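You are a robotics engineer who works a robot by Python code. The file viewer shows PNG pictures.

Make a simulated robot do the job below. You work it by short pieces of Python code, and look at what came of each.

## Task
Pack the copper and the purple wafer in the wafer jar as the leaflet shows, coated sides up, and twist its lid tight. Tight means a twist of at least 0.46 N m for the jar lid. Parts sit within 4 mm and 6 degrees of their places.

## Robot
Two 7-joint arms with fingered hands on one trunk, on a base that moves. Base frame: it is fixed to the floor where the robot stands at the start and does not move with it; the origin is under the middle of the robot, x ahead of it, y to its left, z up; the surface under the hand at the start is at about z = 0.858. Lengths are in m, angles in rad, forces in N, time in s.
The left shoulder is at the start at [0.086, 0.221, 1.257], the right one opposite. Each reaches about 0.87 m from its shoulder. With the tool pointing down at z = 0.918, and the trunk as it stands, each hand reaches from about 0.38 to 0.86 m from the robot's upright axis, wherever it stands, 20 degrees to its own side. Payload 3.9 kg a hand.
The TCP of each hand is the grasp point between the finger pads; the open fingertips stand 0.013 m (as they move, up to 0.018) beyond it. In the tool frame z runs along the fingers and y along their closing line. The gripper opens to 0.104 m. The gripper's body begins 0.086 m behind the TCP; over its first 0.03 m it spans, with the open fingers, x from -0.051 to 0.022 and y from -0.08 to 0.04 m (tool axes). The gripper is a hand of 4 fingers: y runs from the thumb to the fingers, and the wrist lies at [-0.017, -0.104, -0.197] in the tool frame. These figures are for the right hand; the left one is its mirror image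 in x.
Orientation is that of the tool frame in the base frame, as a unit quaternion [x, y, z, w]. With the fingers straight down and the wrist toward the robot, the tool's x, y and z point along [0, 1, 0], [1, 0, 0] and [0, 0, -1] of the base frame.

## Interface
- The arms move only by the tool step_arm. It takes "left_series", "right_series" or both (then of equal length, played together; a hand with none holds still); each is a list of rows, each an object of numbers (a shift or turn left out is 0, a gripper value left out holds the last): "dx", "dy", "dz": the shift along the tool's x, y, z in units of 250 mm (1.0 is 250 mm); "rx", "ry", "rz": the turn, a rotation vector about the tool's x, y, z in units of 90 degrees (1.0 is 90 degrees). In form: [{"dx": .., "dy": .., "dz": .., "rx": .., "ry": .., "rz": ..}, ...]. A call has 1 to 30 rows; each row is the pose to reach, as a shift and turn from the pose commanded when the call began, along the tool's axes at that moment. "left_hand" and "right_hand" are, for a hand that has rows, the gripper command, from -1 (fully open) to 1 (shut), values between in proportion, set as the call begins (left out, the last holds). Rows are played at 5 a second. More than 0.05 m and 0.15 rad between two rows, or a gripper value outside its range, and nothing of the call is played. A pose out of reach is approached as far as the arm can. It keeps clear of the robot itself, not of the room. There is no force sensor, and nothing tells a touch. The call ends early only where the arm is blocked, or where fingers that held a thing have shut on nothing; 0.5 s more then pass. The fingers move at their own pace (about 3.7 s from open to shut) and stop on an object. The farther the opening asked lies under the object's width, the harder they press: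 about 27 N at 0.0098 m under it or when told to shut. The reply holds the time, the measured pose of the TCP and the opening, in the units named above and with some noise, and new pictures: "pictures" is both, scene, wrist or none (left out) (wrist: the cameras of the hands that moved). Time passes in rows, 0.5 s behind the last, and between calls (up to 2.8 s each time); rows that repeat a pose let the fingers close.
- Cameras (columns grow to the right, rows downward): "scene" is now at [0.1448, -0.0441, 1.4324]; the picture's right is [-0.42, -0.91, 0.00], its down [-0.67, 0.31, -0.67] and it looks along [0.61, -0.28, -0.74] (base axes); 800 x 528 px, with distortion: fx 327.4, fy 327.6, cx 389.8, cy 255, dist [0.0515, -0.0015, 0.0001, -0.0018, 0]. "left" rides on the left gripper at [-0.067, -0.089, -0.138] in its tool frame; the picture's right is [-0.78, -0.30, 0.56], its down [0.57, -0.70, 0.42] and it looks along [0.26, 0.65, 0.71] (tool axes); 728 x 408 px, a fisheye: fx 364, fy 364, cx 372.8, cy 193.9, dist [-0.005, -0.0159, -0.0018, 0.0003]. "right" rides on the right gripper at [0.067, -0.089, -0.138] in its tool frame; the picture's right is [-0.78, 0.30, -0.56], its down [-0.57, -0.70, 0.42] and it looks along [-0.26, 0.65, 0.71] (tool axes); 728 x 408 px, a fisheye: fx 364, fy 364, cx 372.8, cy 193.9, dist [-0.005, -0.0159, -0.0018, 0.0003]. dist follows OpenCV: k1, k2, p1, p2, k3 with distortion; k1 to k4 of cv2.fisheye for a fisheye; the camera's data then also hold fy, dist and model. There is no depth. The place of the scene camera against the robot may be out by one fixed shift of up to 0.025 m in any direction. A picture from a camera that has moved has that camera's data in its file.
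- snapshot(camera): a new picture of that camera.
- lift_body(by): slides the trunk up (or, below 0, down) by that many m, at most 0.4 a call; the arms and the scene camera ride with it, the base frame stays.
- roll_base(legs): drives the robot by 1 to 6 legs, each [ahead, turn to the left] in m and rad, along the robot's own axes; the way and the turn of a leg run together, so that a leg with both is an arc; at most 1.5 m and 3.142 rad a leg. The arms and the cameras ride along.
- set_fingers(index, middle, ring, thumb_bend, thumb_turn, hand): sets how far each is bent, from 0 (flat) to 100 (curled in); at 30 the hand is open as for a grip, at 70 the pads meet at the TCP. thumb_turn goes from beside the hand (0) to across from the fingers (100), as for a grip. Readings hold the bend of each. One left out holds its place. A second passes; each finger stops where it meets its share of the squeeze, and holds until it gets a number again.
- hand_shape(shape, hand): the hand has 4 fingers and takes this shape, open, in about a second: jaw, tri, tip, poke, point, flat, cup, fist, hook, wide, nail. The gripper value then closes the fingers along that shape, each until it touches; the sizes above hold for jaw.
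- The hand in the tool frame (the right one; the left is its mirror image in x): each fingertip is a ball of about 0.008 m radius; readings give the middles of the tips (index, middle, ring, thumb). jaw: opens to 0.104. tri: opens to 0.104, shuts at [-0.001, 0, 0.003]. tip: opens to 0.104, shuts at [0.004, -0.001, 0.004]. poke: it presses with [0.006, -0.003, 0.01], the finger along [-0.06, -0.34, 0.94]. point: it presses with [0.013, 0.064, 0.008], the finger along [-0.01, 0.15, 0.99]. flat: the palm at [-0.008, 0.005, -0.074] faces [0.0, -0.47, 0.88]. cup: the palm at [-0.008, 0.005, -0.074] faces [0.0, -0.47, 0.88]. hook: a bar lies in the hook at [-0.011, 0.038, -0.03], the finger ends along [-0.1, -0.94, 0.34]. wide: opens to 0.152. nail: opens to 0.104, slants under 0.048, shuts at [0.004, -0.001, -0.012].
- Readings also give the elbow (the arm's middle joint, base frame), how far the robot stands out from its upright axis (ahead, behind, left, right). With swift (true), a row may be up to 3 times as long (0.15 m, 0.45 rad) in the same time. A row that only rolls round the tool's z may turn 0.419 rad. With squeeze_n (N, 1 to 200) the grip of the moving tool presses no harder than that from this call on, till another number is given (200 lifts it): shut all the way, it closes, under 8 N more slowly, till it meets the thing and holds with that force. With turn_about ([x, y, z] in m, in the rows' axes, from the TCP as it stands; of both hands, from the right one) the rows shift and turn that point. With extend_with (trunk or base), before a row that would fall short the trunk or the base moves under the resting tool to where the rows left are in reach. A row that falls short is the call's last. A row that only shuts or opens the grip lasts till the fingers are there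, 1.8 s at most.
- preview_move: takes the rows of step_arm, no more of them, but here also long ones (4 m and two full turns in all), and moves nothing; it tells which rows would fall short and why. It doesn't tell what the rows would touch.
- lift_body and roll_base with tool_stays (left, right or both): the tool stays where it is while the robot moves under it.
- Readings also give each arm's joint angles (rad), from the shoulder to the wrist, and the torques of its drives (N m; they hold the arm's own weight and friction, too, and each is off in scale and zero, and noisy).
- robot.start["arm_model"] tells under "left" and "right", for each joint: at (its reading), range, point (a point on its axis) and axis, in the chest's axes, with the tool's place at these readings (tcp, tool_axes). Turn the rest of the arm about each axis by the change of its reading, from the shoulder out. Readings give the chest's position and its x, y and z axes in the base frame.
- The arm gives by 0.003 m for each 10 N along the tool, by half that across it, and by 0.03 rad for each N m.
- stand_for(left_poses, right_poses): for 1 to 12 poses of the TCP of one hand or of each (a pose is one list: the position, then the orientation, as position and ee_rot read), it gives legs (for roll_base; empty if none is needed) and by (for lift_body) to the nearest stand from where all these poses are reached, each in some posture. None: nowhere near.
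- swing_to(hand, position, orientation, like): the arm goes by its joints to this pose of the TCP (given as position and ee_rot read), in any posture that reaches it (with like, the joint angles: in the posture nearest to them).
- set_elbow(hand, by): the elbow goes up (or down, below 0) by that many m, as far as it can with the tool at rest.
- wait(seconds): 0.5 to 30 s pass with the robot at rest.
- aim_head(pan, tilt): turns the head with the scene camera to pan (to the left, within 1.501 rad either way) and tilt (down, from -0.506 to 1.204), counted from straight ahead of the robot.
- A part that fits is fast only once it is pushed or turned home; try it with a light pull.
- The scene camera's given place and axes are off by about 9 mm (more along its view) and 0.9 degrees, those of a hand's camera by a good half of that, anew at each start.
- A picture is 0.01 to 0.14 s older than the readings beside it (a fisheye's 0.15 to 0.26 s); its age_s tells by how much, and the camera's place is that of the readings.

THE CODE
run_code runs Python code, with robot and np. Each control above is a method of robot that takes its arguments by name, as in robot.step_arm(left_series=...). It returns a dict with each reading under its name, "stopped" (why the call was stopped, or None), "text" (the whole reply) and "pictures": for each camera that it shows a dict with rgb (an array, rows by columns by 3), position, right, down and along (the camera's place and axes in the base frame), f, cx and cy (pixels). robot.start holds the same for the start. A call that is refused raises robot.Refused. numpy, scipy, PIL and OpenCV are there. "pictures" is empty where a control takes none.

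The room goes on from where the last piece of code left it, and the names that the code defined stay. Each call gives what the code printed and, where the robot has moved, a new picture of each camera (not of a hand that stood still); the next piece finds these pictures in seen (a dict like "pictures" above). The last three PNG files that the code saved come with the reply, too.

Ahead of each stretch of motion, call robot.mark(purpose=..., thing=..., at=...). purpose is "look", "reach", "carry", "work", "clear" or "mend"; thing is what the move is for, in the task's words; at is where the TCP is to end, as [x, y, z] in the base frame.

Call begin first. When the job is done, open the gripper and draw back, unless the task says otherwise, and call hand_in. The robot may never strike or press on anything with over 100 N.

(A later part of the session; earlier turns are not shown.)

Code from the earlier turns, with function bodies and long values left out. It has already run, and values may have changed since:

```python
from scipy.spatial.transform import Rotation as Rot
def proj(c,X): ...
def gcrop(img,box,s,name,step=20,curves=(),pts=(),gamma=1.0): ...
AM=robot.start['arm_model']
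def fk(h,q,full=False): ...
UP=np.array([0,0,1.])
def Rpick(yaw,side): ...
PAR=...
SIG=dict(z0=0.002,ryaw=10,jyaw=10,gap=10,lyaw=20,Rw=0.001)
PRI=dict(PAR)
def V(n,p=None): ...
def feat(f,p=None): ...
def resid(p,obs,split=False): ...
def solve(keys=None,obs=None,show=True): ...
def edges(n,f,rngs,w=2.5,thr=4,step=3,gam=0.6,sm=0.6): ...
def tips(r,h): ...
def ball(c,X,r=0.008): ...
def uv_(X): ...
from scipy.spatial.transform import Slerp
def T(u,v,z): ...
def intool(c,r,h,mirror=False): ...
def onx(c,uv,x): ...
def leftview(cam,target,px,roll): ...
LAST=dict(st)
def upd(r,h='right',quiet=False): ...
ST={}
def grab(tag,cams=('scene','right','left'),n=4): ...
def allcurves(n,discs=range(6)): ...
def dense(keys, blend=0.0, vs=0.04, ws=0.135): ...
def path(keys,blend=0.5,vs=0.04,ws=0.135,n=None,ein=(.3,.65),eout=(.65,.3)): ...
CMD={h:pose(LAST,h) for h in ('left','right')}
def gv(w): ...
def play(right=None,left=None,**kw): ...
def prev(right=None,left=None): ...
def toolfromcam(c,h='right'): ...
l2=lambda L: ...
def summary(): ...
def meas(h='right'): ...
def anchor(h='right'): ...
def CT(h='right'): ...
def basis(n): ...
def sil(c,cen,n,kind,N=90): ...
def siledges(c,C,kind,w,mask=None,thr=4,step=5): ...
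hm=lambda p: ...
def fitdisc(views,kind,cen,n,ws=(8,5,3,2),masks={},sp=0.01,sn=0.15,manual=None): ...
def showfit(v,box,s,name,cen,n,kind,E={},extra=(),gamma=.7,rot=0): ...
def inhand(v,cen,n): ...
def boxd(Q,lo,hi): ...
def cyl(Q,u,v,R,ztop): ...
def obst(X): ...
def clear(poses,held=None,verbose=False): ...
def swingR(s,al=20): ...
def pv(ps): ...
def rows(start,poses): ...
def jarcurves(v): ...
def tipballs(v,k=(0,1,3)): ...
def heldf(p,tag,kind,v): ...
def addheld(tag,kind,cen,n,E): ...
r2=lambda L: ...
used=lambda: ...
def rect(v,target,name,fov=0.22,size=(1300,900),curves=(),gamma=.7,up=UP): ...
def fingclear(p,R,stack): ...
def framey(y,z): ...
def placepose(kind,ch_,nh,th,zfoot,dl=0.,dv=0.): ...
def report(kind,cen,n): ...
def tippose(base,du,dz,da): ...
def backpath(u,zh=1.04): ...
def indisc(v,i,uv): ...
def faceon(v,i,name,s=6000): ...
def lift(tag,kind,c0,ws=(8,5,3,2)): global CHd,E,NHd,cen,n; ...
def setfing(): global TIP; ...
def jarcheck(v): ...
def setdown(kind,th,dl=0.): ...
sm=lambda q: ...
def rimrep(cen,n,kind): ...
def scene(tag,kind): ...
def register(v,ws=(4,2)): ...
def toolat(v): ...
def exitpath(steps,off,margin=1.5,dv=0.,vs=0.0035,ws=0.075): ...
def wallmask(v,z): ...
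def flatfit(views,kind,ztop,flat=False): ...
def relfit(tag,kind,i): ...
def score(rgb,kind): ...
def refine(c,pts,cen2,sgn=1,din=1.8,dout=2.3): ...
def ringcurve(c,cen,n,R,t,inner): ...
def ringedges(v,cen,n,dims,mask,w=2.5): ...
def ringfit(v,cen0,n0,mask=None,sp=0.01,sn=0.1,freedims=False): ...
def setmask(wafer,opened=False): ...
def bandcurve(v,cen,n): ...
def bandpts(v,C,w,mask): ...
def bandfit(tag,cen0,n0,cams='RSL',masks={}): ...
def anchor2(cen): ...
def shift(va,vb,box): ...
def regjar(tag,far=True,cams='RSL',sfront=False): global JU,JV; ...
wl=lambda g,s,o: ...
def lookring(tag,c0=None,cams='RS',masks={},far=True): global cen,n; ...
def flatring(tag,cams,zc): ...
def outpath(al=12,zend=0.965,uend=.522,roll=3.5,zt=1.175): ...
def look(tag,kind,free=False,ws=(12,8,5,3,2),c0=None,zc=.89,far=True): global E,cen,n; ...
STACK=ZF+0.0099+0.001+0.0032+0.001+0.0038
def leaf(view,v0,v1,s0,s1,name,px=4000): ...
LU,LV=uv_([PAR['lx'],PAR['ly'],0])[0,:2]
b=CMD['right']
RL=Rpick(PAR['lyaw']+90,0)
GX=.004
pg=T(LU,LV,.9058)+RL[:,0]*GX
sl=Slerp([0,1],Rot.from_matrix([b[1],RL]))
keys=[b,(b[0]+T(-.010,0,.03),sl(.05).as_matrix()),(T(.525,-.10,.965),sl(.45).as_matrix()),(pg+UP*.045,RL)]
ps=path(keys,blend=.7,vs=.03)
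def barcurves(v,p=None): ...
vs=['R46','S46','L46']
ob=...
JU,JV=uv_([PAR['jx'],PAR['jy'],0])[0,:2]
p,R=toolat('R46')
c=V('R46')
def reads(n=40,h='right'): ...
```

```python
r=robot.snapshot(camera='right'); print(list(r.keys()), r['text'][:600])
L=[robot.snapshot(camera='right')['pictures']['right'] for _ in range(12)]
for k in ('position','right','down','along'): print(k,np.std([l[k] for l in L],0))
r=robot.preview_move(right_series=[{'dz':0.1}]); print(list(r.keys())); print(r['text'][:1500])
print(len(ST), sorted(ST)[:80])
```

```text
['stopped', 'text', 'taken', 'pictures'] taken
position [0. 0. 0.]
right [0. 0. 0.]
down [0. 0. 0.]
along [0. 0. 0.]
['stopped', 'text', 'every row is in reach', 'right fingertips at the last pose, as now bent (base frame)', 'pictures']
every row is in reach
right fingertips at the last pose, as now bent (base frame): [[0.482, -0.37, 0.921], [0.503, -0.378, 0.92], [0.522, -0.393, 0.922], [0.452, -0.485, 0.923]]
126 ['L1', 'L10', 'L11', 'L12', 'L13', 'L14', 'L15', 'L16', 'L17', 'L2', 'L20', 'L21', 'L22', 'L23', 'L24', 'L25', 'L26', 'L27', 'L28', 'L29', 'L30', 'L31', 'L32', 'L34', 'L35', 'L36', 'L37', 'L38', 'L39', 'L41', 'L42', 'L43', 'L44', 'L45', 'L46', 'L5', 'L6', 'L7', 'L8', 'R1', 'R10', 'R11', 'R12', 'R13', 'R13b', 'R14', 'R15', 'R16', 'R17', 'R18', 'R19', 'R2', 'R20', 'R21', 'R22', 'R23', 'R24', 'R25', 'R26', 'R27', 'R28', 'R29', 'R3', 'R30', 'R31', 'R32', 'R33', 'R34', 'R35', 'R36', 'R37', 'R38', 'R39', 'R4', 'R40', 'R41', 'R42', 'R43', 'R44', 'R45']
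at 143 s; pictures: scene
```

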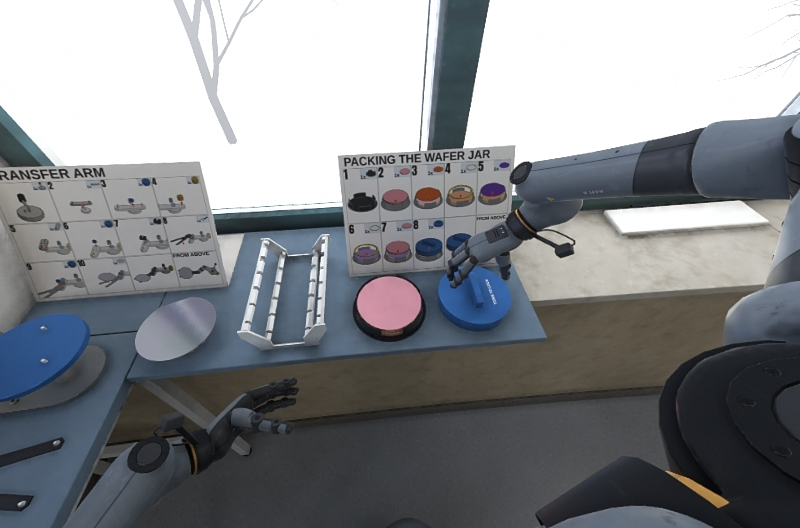

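```python
def frames(h,q):
    m=AM[h]; R=np.eye(3); t=np.zeros(3); pts=[]; axs=[]; Rs=[]
    for i in range(7):
        a=np.array(m['axis'][i]); a=a/np.linalg.norm(a); p=np.array(m['point'][i])
        pts.append(R@p+t); axs.append(R@a)
        Ri=Rot.from_rotvec(a*(q[i]-m['at'][i])).as_matrix(); t=R@(p-Ri@p)+t; R=R@Ri; Rs.append(R)
    return np.array(pts),np.array(axs),Rs,R@np.array(m['tcp'])+t
def greg(q,h='right'):
    pts,axs,Rs,_=frames(h,q); Y=np.zeros((7,7*4+7))
    for j in range(7):
        for i in range(j+1):
            Y[i,4*j]=9.81*axs[i]@np.cross(pts[j]-pts[i],UP)
            Y[i,4*j+1:4*j+4]=9.81*np.cross(Rs[j].T,UP)@axs[i]
    Y[:,28:]=np.eye(7); return Y
FREE={s['clock']:(np.array(s['right_joint angles']),np.array(s['right_joint torques'])) for s in list(ST.values())+[LAST] if 'right_joint torques' in s}
def gfit(show=True):
    global GW,GS
    ks=sorted(FREE); Y=np.array([greg(FREE[k][0]) for k in ks]); y=np.array([FREE[k][1] for k in ks])
    GS=np.array([.6,.6,.5,.5,.15,.1,.1]); pr=np.r_[np.tile([1.,0,0,0],7),np.zeros(7)]; sg=np.r_[np.tile([1.,.1,.1,.1],7),[1,1,1,1,.3,.3,.3]]
    for it in range(4):
        A=np.vstack([(Y/GS[None,:,None]).reshape(-1,35),np.diag(1/sg)]); b=np.r_[(y/GS).ravel(),pr/sg]
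        GW=np.linalg.lstsq(A,b,rcond=None)[0]; res=y-Y@GW; GS=res.std(0)*1.05
    print('n',len(ks),'resid',GS.round(3),'offs',GW[28:].round(2))
    if show:
        for k,r in zip(ks,res): print(k,FREE[k][0].round(1),r.round(2))
gfit()
```

```text
n 46 resid [0.313 0.35  0.159 0.217 0.07  0.064 0.038] offs [-0.12 -0.17 -0.27  0.2  -0.08  0.    0.08]
2.7 [ 0.7  2.  -0.8  2.4  1.3 -0.8  0.9] [-0.08  0.17 -0.21 -0.11 -0.01 -0.03 -0.01]
5.9 [ 1.2  0.5 -1.2  1.2  0.6 -1.3  1.4] [-0.38  0.56  0.12  0.3  -0.09  0.08  0.03]
9.2 [ 1.1  0.4 -1.2  1.1  0.6 -1.2  1.4] [-0.1   0.22  0.   -0.05  0.1  -0.02  0.02]
11.0 [ 1.2  0.5 -1.1  1.2  0.7 -1.4  1.3] [-0.33 -0.27  0.13  0.43  0.01 -0.07  0.08]
16.8 [ 1.1  1.2 -1.9  2.3  0.3 -1.3 -1. ] [ 0.36 -0.21 -0.07 -0.31  0.06 -0.04 -0.01]
18.9 [ 0.9  1.  -1.9  2.   0.1 -1.3 -0.9] [ 0.21  0.65  0.1   0.35  0.1   0.03 -0.04]
22.0 [ 1.   1.  -1.9  2.1  0.5 -1.1 -1.1] [ 0.62  0.41  0.1   0.06  0.09 -0.04 -0.04]
27.4 [ 0.9  0.5 -1.1  1.7  0.4 -1.6  1.6] [ 0.42 -0.27  0.04 -0.21  0.    0.09 -0.06]
29.9 [ 0.9  0.5 -1.2  1.6  0.4 -1.5  1.6] [-0.16 -0.04  0.12 -0.12 -0.07  0.1   0.02]
31.8 [ 1.   0.5 -1.1  1.7  0.5 -1.7  1.5] [ 0.09 -0.54  0.08 -0.28 -0.02 -0.06 -0.01]
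37.6 [ 1.   1.1 -1.9  2.2  0.1 -1.4 -0.9] [-0.25  0.71  0.12  0.04 -0.03  0.04  0.02]
39.9 [ 0.9  0.9 -2.   2.   0.  -1.4 -0.9] [-0.16 -0.34 -0.14 -0.21 -0.13 -0.06  0.04]
40.7 [ 0.9  0.9 -2.   2.   0.  -1.4 -0.9] [-0.24  0.52 -0.11  0.3   0.   -0.   -0.02]
41.4 [ 0.9  0.9 -2.   2.   0.  -1.4 -0.9] [ 0.3   0.19  0.02 -0.26 -0.   -0.05 -0.  ]
43.3 [ 0.9  0.9 -1.9  2.   0.1 -1.3 -0.9] [-0.03  0.01 -0.07 -0.05  0.    0.03 -0.  ]
46.6 [ 1.1  1.  -1.9  2.1  0.8 -1.  -1.3] [-0.31 -0.35  0.02  0.4  -0.16 -0.1   0.05]
52.0 [ 1.1  0.5 -1.2  1.5  0.5 -1.5  1.6] [ 0.52  0.07 -0.17 -0.39  0.01  0.1  -0.06]
53.0 [ 1.1  0.5 -1.3  1.5  0.5 -1.4  1.6] [-0.34 -0.08 -0.    0.03 -0.08  0.05  0.04]
54.9 [ 1.1  0.5 -1.3  1.5  0.5 -1.4  1.6] [-0.05  0.2   0.06  0.01  0.03  0.03 -0.01]
56.7 [ 1.1  0.6 -1.1  1.6  0.6 -1.6  1.5] [ 0.18  0.13 -0.11 -0.08  0.08 -0.06 -0.07]
62.4 [ 1.1  1.1 -2.   2.2  0.1 -1.3 -0.8] [-0.22 -0.2  -0.   -0.01 -0.09 -0.11  0.03]
64.3 [ 1.   0.9 -2.1  2.   0.1 -1.3 -0.8] [ 0.04 -0.09  0.03 -0.17  0.01  0.05 -0.  ]
65.3 [ 1.   0.9 -2.1  2.   0.1 -1.3 -0.8] [-0.4  -0.41  0.1   0.06 -0.09 -0.09  0.05]
67.2 [ 1.   0.9 -2.1  2.   0.1 -1.3 -0.8] [ 0.12 -0.02 -0.09 -0.1   0.02  0.03  0.  ]
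69.8 [ 1.2  1.  -2.   2.1  0.8 -1.  -1.2] [ 0.6  -0.56  0.27  0.4   0.05 -0.08  0.02]
75.1 [ 1.1  0.6 -1.3  1.8  0.5 -1.6  1.8] [ 0.08  0.29 -0.32  0.21 -0.07  0.01  0.02]
79.3 [ 1.1  0.6 -1.2  1.9  0.6 -1.7  1.8] [ 0.24  0.32  0.16 -0.09  0.04 -0.06 -0.05]
85.2 [ 1.3  1.  -2.2  2.2  0.2 -1.3 -0.8] [-0.26  0.39 -0.33 -0.03 -0.12  0.05  0.  ]
86.9 [ 1.2  0.9 -2.2  2.   0.1 -1.3 -0.7] [-0.32 -0.13  0.19 -0.    0.06  0.   -0.03]
89.1 [ 1.1  0.9 -2.2  2.   0.1 -1.3 -0.7] [ 0.09 -0.04  0.09  0.03  0.01  0.   -0.01]
92.5 [ 1.3  1.  -2.1  2.1  0.9 -0.8 -1.2] [ 0.62  0.4  -0.    0.06  0.03  0.   -0.05]
97.9 [ 1.3  0.6 -1.5  1.4  0.8 -1.2  1.6] [-0.19  0.32  0.08  0.3  -0.05 -0.05  0.04]
98.9 [ 1.3  0.6 -1.5  1.4  0.7 -1.2  1.7] [-0.26 -0.19 -0.12  0.16 -0.04  0.03  0.05]
103.7 [ 1.4  0.7 -1.4  1.5  0.8 -1.4  1.6] [ 0.8   0.26  0.29 -0.07  0.08 -0.1  -0.03]
109.4 [ 1.3  1.  -2.2  2.2  0.2 -1.3 -0.7] [ 0.09 -0.23 -0.09 -0.25 -0.02  0.02  0.06]
111.1 [ 1.2  0.9 -2.2  2.   0.2 -1.3 -0.7] [-0.24 -0.22  0.22 -0.05  0.06 -0.02  0.  ]
113.0 [ 1.2  0.9 -2.2  2.   0.2 -1.3 -0.7] [-0.16 -0.    0.03 -0.07 -0.01  0.02 -0.  ]
116.0 [ 1.4  1.  -2.2  2.1  0.9 -0.8 -1.2] [-0.33 -0.35  0.02 -0.17  0.07  0.13 -0.06]
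121.4 [ 1.4  0.4 -1.5  0.9  0.9 -1.   1.4] [-0.07  0.13 -0.12 -0.08 -0.08  0.11 -0.06]
122.5 [ 1.3  0.4 -1.5  0.8  0.9 -1.   1.4] [-0.09 -0.13 -0.25 -0.04 -0.    0.02  0.03]
126.0 [ 1.4  0.5 -1.5  1.   1.  -1.2  1.3] [ 0.05 -0.47 -0.02 -0.44  0.13 -0.04 -0.05]
131.8 [ 1.3  1.  -2.2  2.2  0.2 -1.3 -0.7] [-0.23 -0.26  0.08  0.07  0.04 -0.02  0.03]
133.5 [ 1.2  0.9 -2.2  2.   0.1 -1.3 -0.7] [-0.18 -0.31 -0.31  0.01 -0.04  0.07  0.02]
135.7 [ 1.1  0.9 -2.2  2.   0.1 -1.3 -0.7] [-0.16 -0.27 -0.18 -0.02  0.03  0.07 -0.  ]
138.7 [ 1.3  1.  -2.1  2.1  0.8 -0.9 -1.1] [ 0.08  0.51  0.3   0.23  0.1  -0.07 -0.04]
143.2 [ 1.1  1.5 -1.7  1.5  2.6 -0.8 -1.7] [ 0.04 -0.54 -0.04  0.21 -0.03 -0.01 -0.01]
at 143 s; pictures: none, as the robot has not moved
```

```python
def wrench(s=None,at=None):
    s=s or LAST; q=np.array(s['right_joint angles']); d=np.array(s['right_joint torques'])-greg(q)@GW
    pts,axs,Rs,tcp=frames('right',q); R=fk('right',q)[1]
    c=tcp+R@(np.array([-GX,0,0]) if at is None else at)
    Jt=np.c_[np.cross(axs,c-pts),axs]; A=Jt/GS[:,None]; C=np.linalg.inv(A.T@A); w=C@A.T@(d/GS)
    return uv_(w[:3])[0],uv_(w[3:])[0],np.sqrt(np.diag(C)),d
def pw(s=None):
    F,M,sd,d=wrench(s); print('   hand exerts F',F.round(1),'M',M.round(2),'cw twist %.2f +- %.2f'%(-M[2],sd[5]),'dtq',d.round(2)); return F,M
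b=CMD['right']; RLc=Rpick(PAR['lyaw']+90+.3,0); e=(pg+T(0,-.0003,.0005),RLc)
ps=path([b,e],n=11,ein=(.5,),eout=(.7,.4))+[e]*5
play(ps,right_hand=1); pw()
grab(47)
c=V('R47'); gcrop(c['rgb'],(130,30,480,408),3.2,'a.png',0,[proj(c,feat(f)) for f in (('lid',1),('lid',0),('floor',0),('wall',1,1))]+barcurves('R47'),gamma=.6)
rect('L47',T(LU,LV,.9),'c.png',0.2,(1200,700),gamma=.6)
rect('S47',T(LU,LV,.9),'b.png',0.2,(900,900),gamma=.6)
```

```text
t 146.9 stopped None | uvz [ 0.5914 -0.2427  0.9035] z [-0.0016 -0.0023 -1.    ] y [ 0.0006  1.     -0.0023] gap 0.0482 bend [64.0, 70.0, 71.0, 35.0, 98.0]
   q [0.845, 1.438, -1.449, 1.396, 2.548, -0.815, -1.682] tq [12.43, 11.48, 7.57, -1.44, -0.03, -0.12, 0.12]
   tips [[0.0073, 0.0162, 0.0038], [-0.0101, 0.0053, 0.0037], [-0.03, 0.0056, 0.0002], [-0.0004, -0.0562, 0.0018]]
   rows 16 err mm [ 0.5 -1.6 -2.8] deg [-0.13  0.09  0.06]
   hand exerts F [ 1.4 -0.7 -1. ] M [0.12 0.27 0.12] cw twist -0.12 +- 0.16 dtq [-0.22  0.11 -0.08 -0.39 -0.13  0.04  0.  ]
at 147 s; pictures: scene, right, a.png, c.png, b.png
```

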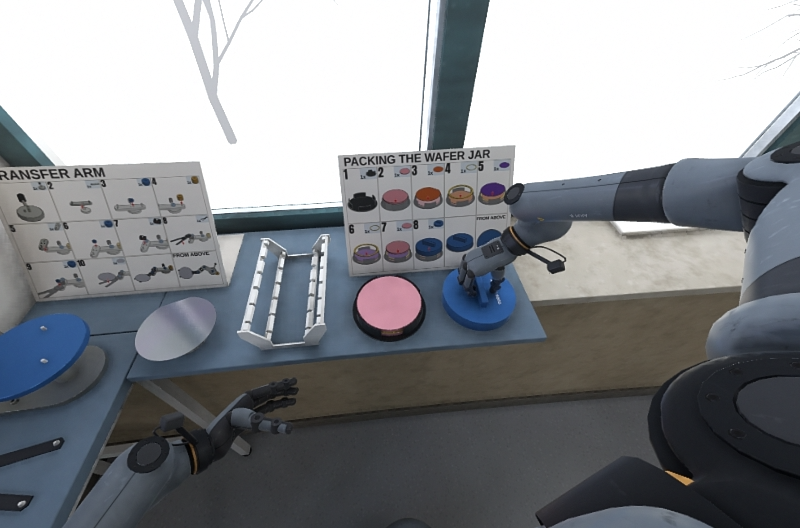

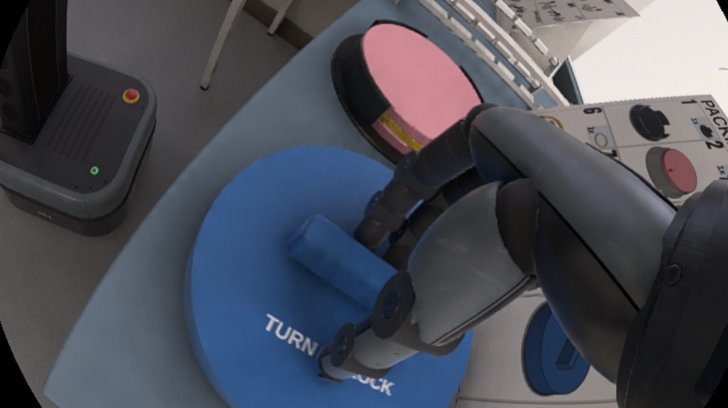

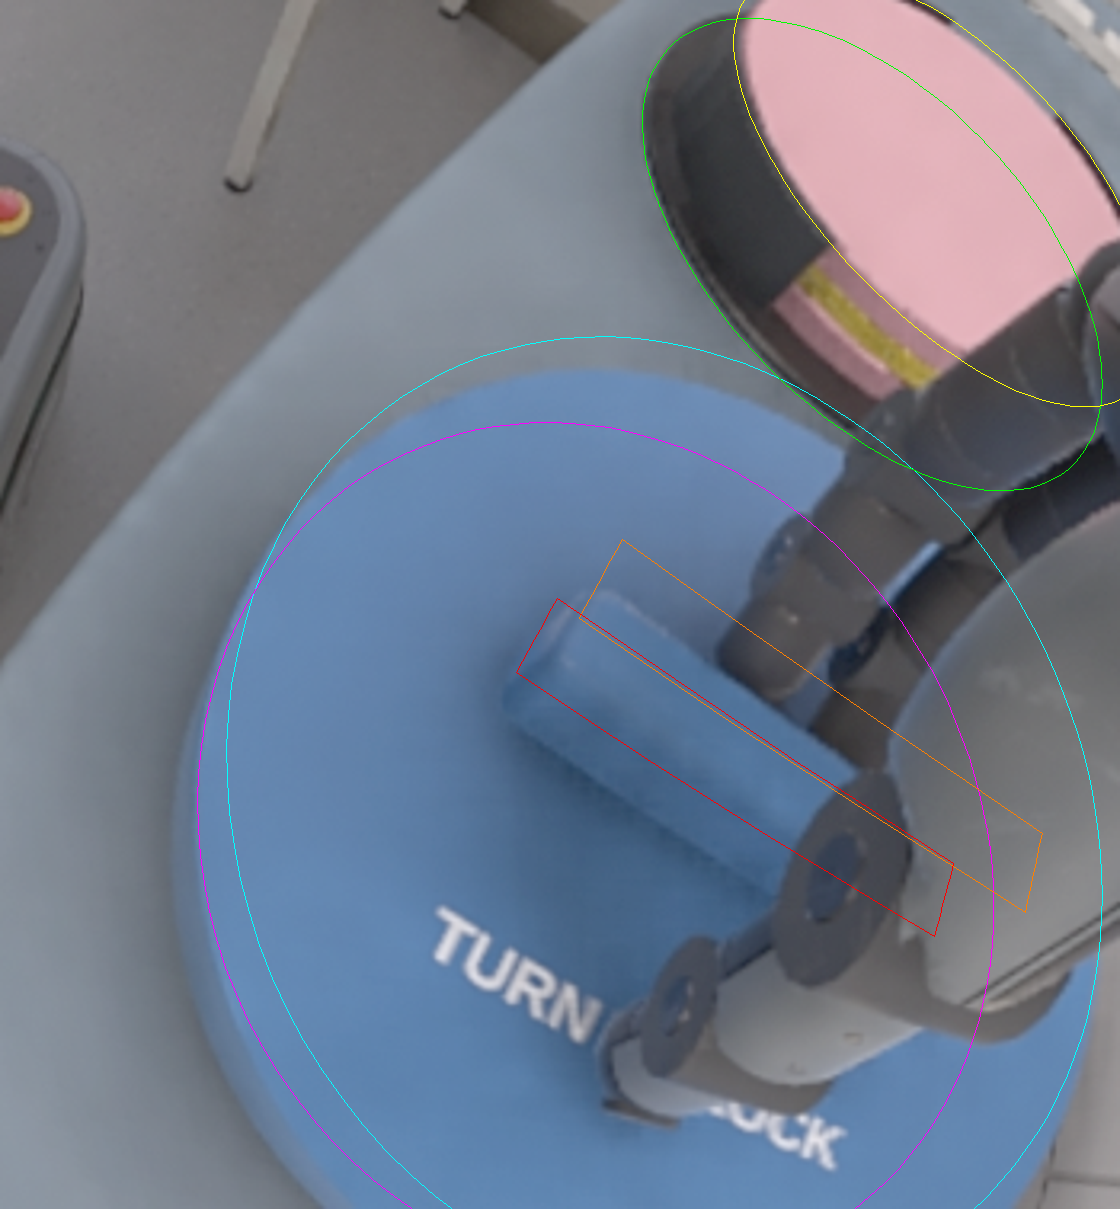

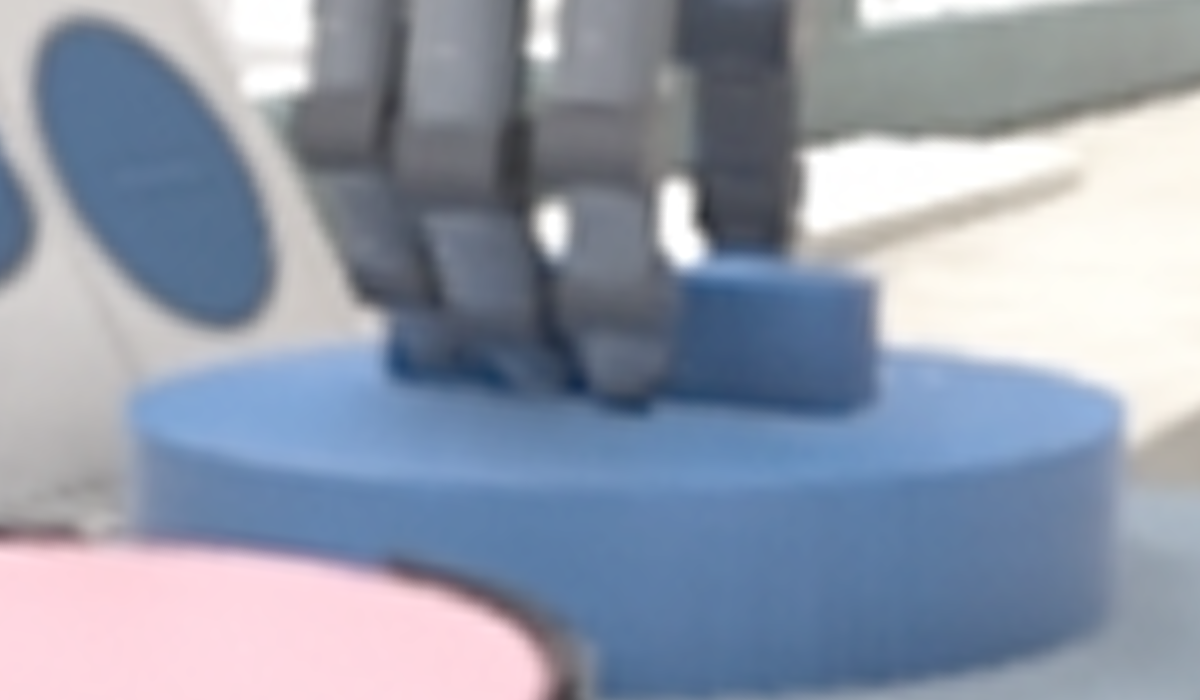

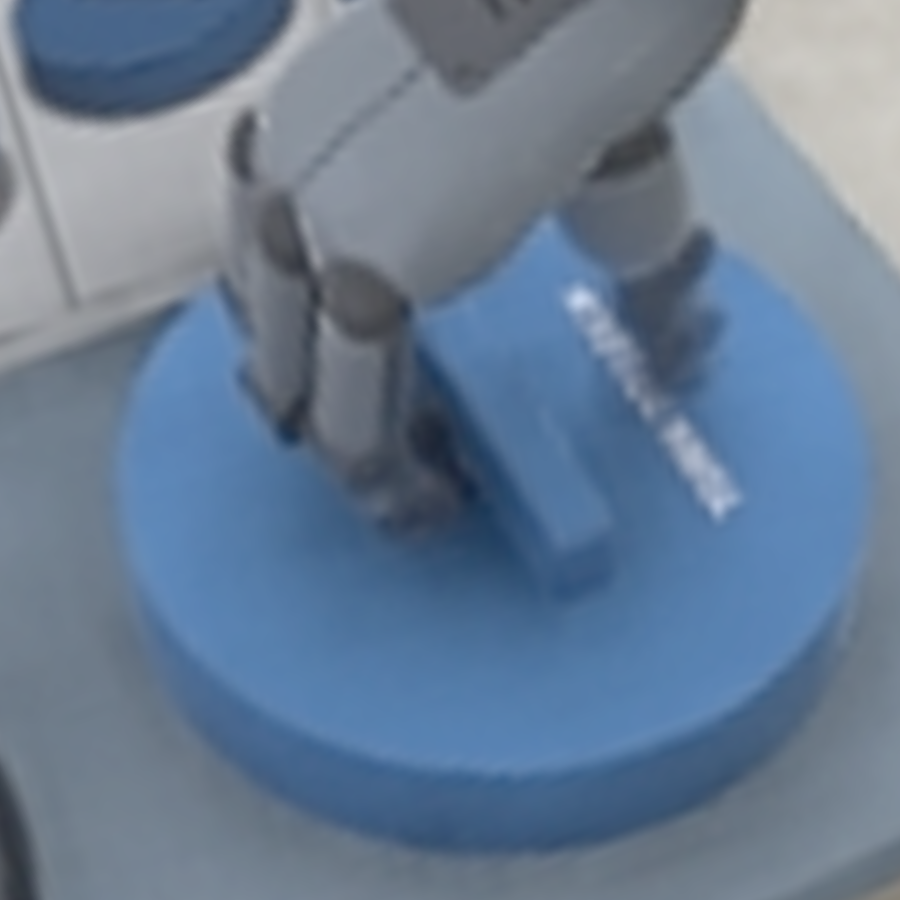

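```python
LID0=(PAR['lx'],PAR['ly'],PAR['lyaw'])
def lidedge(p,s,t):
    a=feat(('bar',-1,s,t),p)[0]; b=feat(('bar',1,s,t),p)[0]; return np.linspace(a,b,181)
PAR['lx'],PAR['ly']=T(LU,LV-.010,0)[:2]; PRI['lx'],PRI['ly']=PAR['lx'],PAR['ly']
vs=['R47','S47','L47']
for v in vs:
    for j in range(6): SIG['%s_%d'%(v,j)]=(0.001 if v[0]=='R' else 0.0005) if j<3 else 0.002
for w in (5,3,2,2):
    ob=[edges('R47',('lid',1),[(100,170)],w=w,step=4),edges('R47',('lid',0),[(185,245)],w=w,step=4),edges('R47',('floor',0),[(175,240)],w=w),edges('R47',('wall',1,1),[(112,155)],w=min(w,3)),
        edges('S47',('floor',1),[(85,105),(-105,-80)],step=4,w=2),edges('S47',('floor',0),[(110,250)],step=4,w=2),edges('S47',('lid',0),[(110,230)],step=6,w=2),
        edges('L47',('floor',0),[(100,215)],step=4,w=2),edges('L47',('lid',1),[(-140,-110),(30,180)],step=8,w=2)]
    ob=[(a,b,c_,0.6) for a,b,c_,_ in ob if len(c_)]
    solve(['lx','ly']+['%s_%d'%(v,j) for v in vs for j in range(6)],ob,False)
LU,LV=uv_([PAR['lx'],PAR['ly'],0])[0,:2]; print(LU,LV,[(o[0],o[1],len(r),float(np.sqrt((r**2).mean()).round(2))) for o,r in zip(ob,resid(PAR,ob,True))])
p,R=toolat('R47'); print('tool',uv_(p),'tool-cmd',(uv_(p-CMD['right'][0])[0]*1000).round(1),np.degrees(uv_(Rot.from_matrix(R@RL.T).as_rotvec())[0]).round(2))
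for k in ('R46','R47'):
    s=ST[k]; print('fk',uv_(fk('right',s['right_joint angles'])[0]+s['chest position']),uv_(s['right_position']),s['chest position'])
c=V('R47'); gcrop(c['rgb'],(230,170,460,408),5,'a.png',0,barcurves('R47'),pts=proj(c,p+np.array(LAST['right_fingertips'])@R.T),gamma=.55)
print(LAST['text'][:500])
```

```text
0.5942545581372485 -0.2500754862539851 [('R47', ('lid', 1), 18, 0.33), ('R47', ('lid', 0), 15, 0.41), ('R47', ('floor', 0), 21, 0.82), ('R47', ('wall', 1, 1), 13, 0.89), ('S47', ('floor', 1), 12, 0.16), ('S47', ('floor', 0), 36, 0.19), ('S47', ('lid', 0), 20, 0.36), ('L47', ('floor', 0), 28, 0.33), ('L47', ('lid', 1), 23, 0.19)]
tool [[ 0.5898 -0.2422  0.9048]] tool-cmd [-1.1 -1.1 -1.5] [0.43 0.23 0.32]
fk [[ 0.5906 -0.2402  0.9505]] [[ 0.5919 -0.2408  0.9504]] [-0.0008, 0.0004, 1.3495]
fk [[ 0.5899 -0.2423  0.9046]] [[ 0.5914 -0.2427  0.9035]] [-0.0007, 0.0005, 1.3492]
clock: 146.9
left_position: [0.4282, 0.0273, 0.8602]
left_ee_rot: [0.447, 0.617, -0.61, 0.217]
left_finger_gap: 0.1039
left_shape: jaw
left_bend: [30.0, 30.0, 30.0, 30.0, 98.0]
left_fingertips: [[-0.0127, 0.0595, 0.0031], [0.0112, 0.0602, 0.0042], [0.0357, 0.0604, 0.0001], [-0.0002, -0.0601, 0.0007]]
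left_joint angles: [0.049, 0.595, -0.642, 1.623, 1.627, -0.665, 0.611]
left_joint torques: [7.4, 3.2, 4.56, 6.76, 0.15, 0.03, -0.13]
left_elbow: [0.1059, 0.3704, 1.1012]
right_position: [0.4727, -0.
at 147 s; pictures: a.png
```

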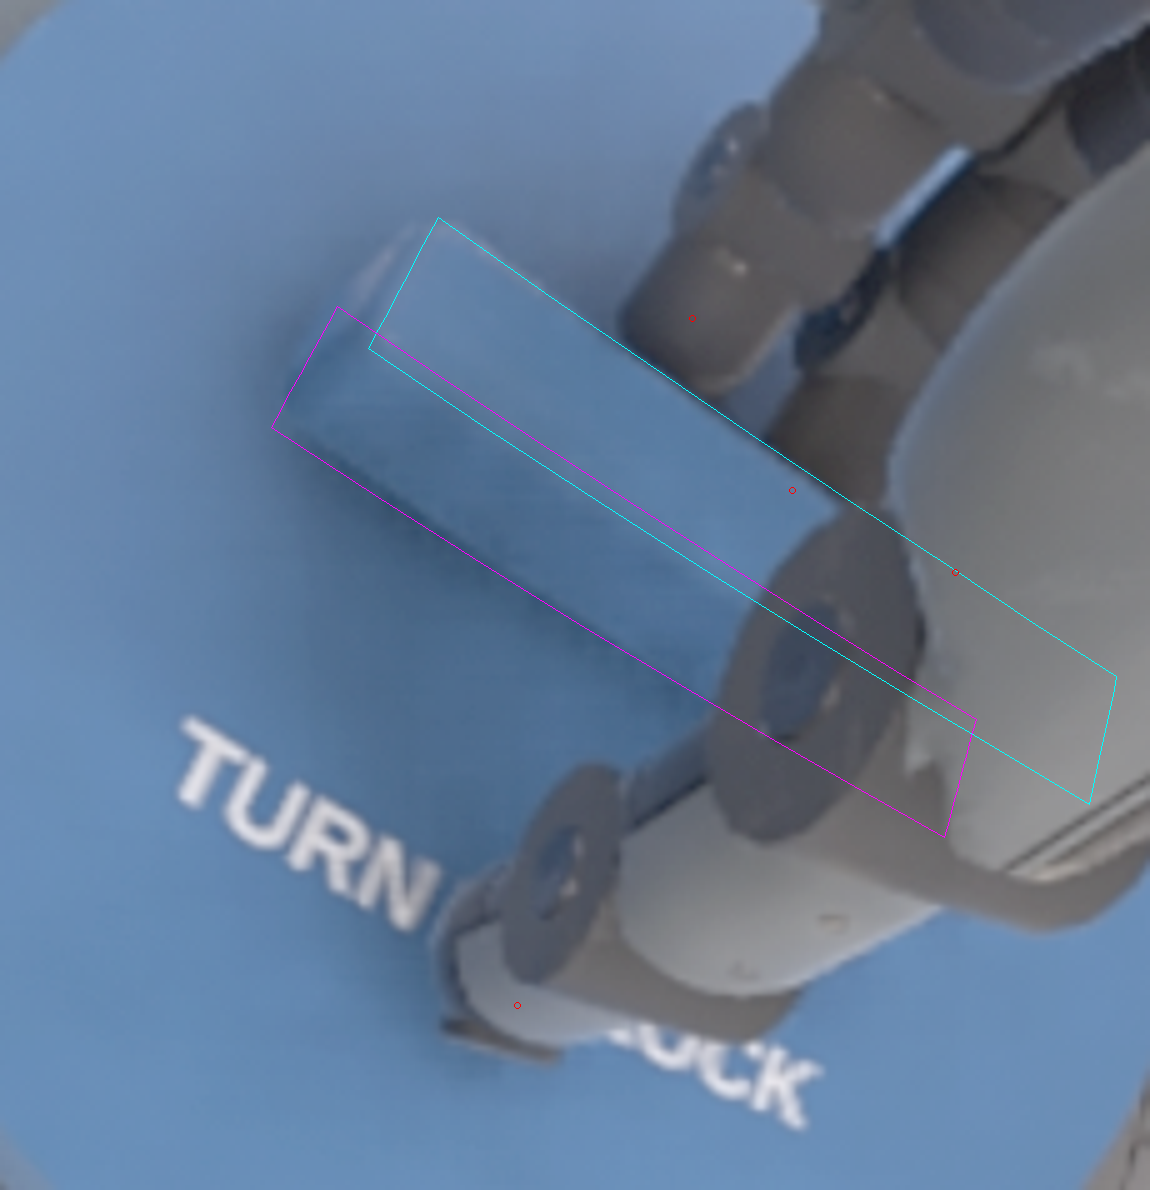

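```python
b=CMD['right']; e=(T(LU-GX+.0005,LV+.0007,.9063+.0040),Rpick(69.4,0))
robot.mark(purpose='mend',thing='jar lid',at=[float(x) for x in e[0]])
ps=path([b,(b[0]+UP*.004,b[1]),e],n=6,blend=.02,ein=(1.5,),eout=(.6,))+[e]*4
play(ps,right_hand=gv(.03)); pw()
grab(48)
c=V('R48'); gcrop(c['rgb'],(230,170,460,408),5,'a.png',0,barcurves('R48'),gamma=.55)
rect('L48',T(LU,LV,.9),'c.png',0.2,(1200,700),gamma=.6)
```

```text
t 149.3 stopped None | uvz [ 0.5896 -0.2511  0.9082] z [-0.0046  0.0033 -1.    ] y [0.0089 1.     0.0032] gap 0.0068 bend [72.0, 72.0, 72.0, 60.0, 100.0]
   q [0.833, 1.456, -1.436, 1.395, 2.557, -0.827, -1.689] tq [12.66, 11.59, 7.38, -1.1, -0.01, -0.1, 0.14]
   tips [[0.0072, 0.0004, 0.0027], [-0.0119, -0.0009, 0.0039], [-0.0281, 0.001, 0.0009], [-0.0002, -0.0319, 0.0029]]
   rows 10 err mm [-1.1 -1.7 -2.1] deg [0.19 0.26 0.09]
   hand exerts F [-0.6  0.4  0.1] M [-0.34 -0.12 -0.09] cw twist 0.09 +- 0.16 dtq [ 0.2   0.01 -0.28  0.02 -0.11  0.06  0.02]
at 149 s; pictures: scene, right, a.png, c.png
```

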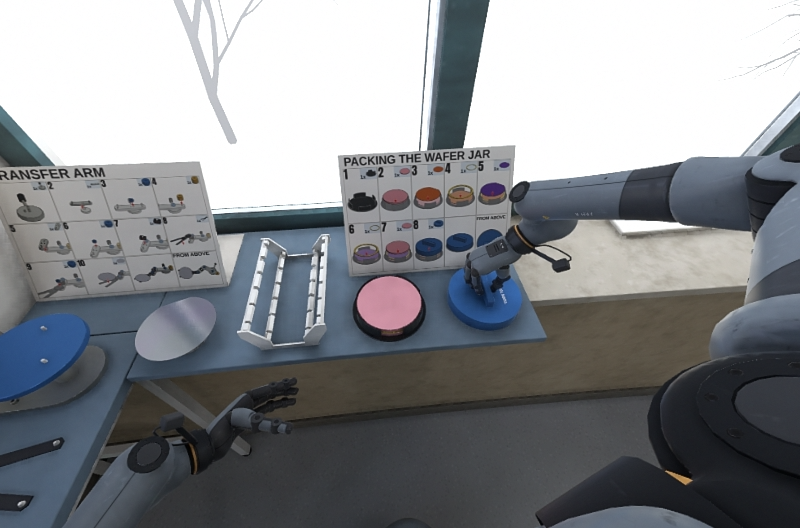

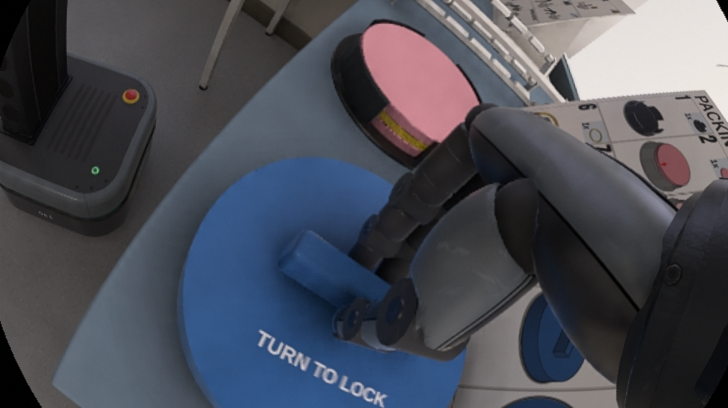

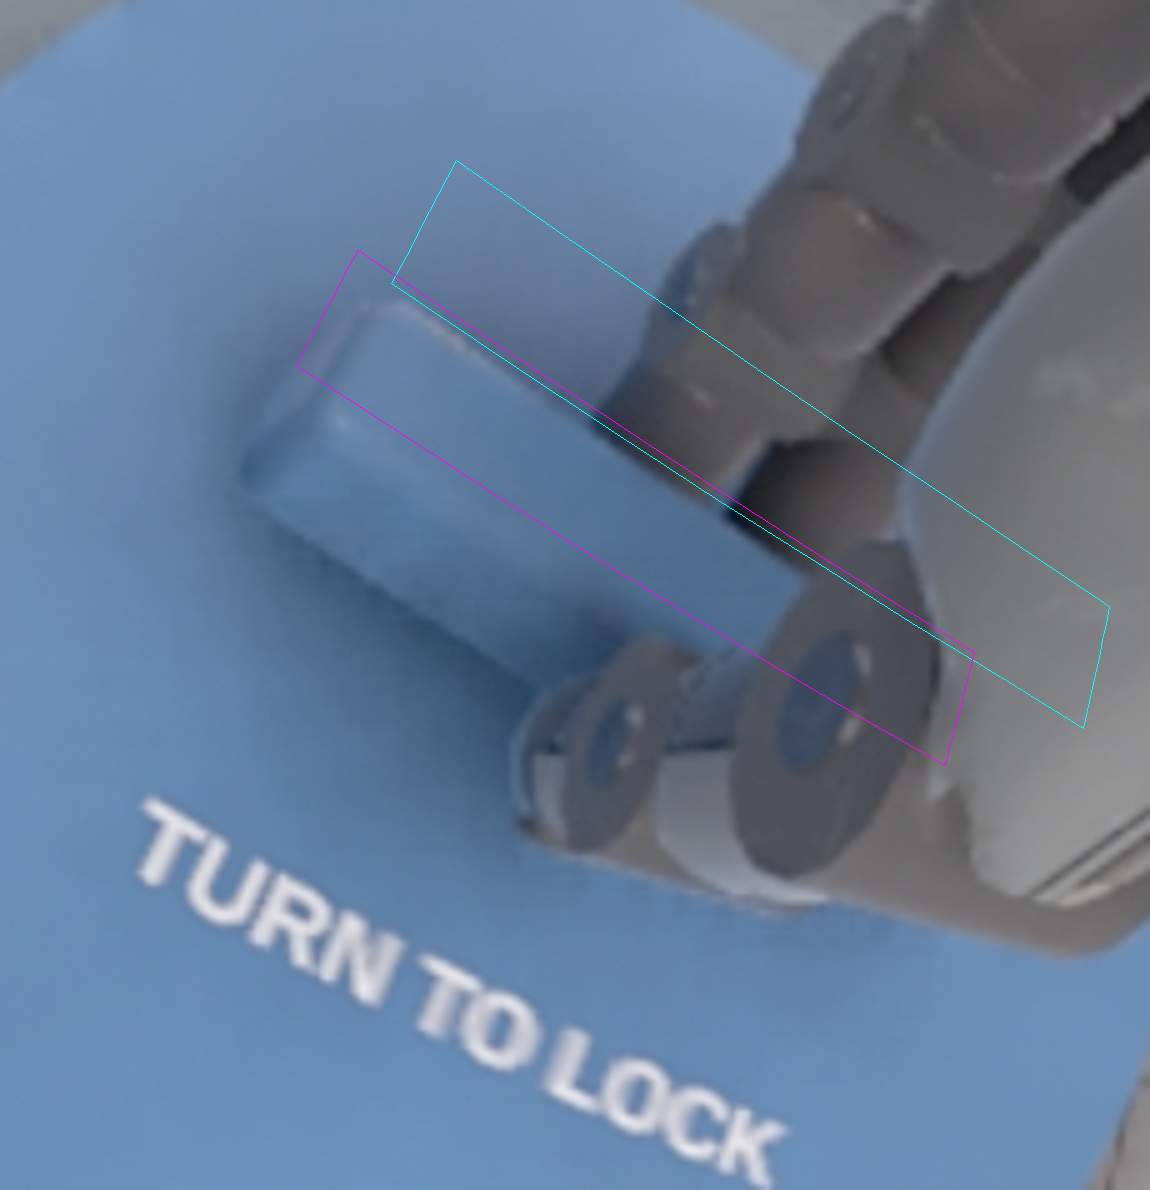

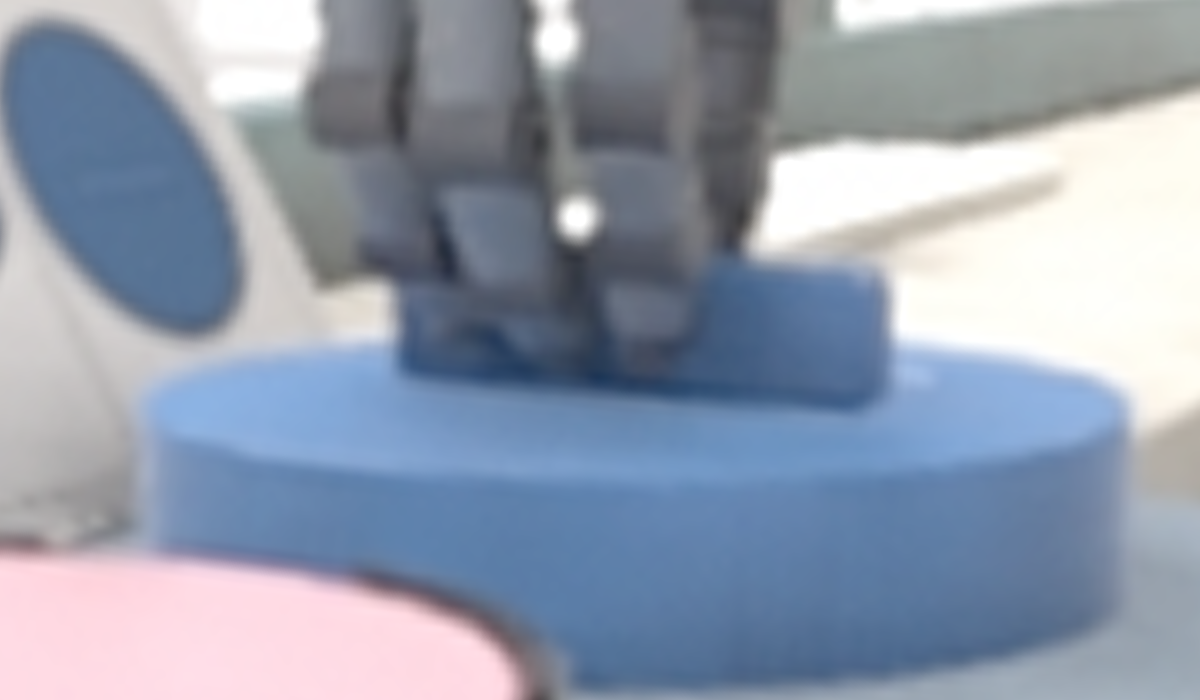

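```python
def reglid(tag,v0,ws=(5,3,2,2)):
    global LU,LV
    PAR['lx'],PAR['ly']=T(LU,v0,0)[:2]; PRI['lx'],PRI['ly']=PAR['lx'],PAR['ly']
    Rv,Sv,Lv=vs=[c+str(tag) for c in 'RSL']
    for v in vs:
        for j in range(6): SIG['%s_%d'%(v,j)]=(0.001 if v[0]=='R' else 0.0005) if j<3 else 0.002
    for w in ws:
        ob=[edges(Rv,('lid',1),[(100,170)],w=w,step=4),edges(Rv,('lid',0),[(190,245)],w=w,step=4),edges(Rv,('floor',0),[(175,260)],w=w),edges(Rv,('wall',0,1),[(202,248),(112,150)],w=min(w,3)),
            edges(Sv,('floor',1),[(85,105),(-105,-80)],step=4,w=2),edges(Sv,('floor',0),[(110,250)],step=4,w=2),edges(Sv,('lid',0),[(110,230)],step=6,w=2),
            edges(Lv,('floor',0),[(100,215)],step=4,w=2),edges(Lv,('lid',1),[(-140,-110),(30,180)],step=8,w=2)]
        ob=[(a,b,c_,0.6) for a,b,c_,_ in ob if len(c_)]
        solve(['lx','ly']+['%s_%d'%(v,j) for v in vs for j in range(6)],ob,False)
    LU,LV=uv_([PAR['lx'],PAR['ly'],0])[0,:2]; print('lid',round(LU,4),round(LV,4),[(len(r),float(np.sqrt((r**2).mean()).round(2))) for o,r in zip(ob,resid(PAR,ob,True))])
    p,R=toolat(Rv); print('tool',uv_(p),'tool-cmd',(uv_(p-CMD['right'][0])[0]*1000).round(1),np.degrees(uv_(Rot.from_matrix(R@CMD['right'][1].T).as_rotvec())[0]).round(2),'lid top in hand',(R.T@(T(LU,LV,.8911)-p)*1000).round(1))
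reglid(48,-.2665)
assert abs(LV+.2665)<.004
b=CMD['right']; e=(T(LU-GX+.0008,LV+.0012,b[0][2]),b[1])
robot.mark(purpose='mend',thing='jar lid',at=[float(x) for x in e[0]])
ps=[b]*3+path([b,e],n=7,ein=(.5,),eout=(.6,))
play(ps,right_hand=gv(.05)); pw()
grab(49); reglid(49,LV)
c=V('R49'); gcrop(c['rgb'],(230,170,460,408),5,'a.png',0,barcurves('R49'),gamma=.55)
rect('L49',T(LU,LV,.9),'c.png',0.2,(1200,700),gamma=.6)
```

```text
lid 0.5943 -0.2657 [(18, 0.16), (14, 0.18), (28, 0.52), (29, 0.52), (12, 0.12), (36, 0.19), (20, 0.5), (28, 0.32), (23, 0.26)]
tool [[ 0.5893 -0.2506  0.9081]] tool-cmd [-1.4 -1.2 -2.2] [0.47 0.22 0.  ] lid top in hand [ -5.1 -15.2  16.8]
t 152.5 stopped None | uvz [ 0.5911 -0.2652  0.9091] z [-0.0046  0.0033 -1.    ] y [0.0089 1.     0.0032] gap 0.0483 bend [51.0, 51.0, 51.0, 51.0, 100.0]
   q [0.812, 1.461, -1.419, 1.36, 2.573, -0.86, -1.723] tq [11.58, 12.01, 7.62, -1.28, 0.13, -0.24, 0.08]
   tips [[0.0098, 0.0316, 0.0041], [-0.0111, 0.0314, 0.0044], [-0.0311, 0.0327, 0.0013], [-0.0002, -0.0339, 0.0033]]
   rows 10 err mm [-0.  -0.7 -1.2] deg [0.19 0.26 0.09]
   hand exerts F [ 0.  -0.6 -0.4] M [0.25 0.01 0.05] cw twist -0.05 +- 0.16 dtq [-0.72  0.05  0.06 -0.02  0.02 -0.05 -0.04]
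lid 0.5946 -0.266 [(18, 0.18), (14, 0.18), (28, 0.56), (29, 0.57), (12, 0.13), (36, 0.2), (20, 0.48), (28, 0.34), (23, 0.3)]
tool [[ 0.5905 -0.2648  0.9085]] tool-cmd [-0.6 -0.2 -1.8] [0.52 0.2  0.  ] lid top in hand [-4.1 -1.3 17.4]
at 152 s; pictures: scene, right, a.png, c.png
```

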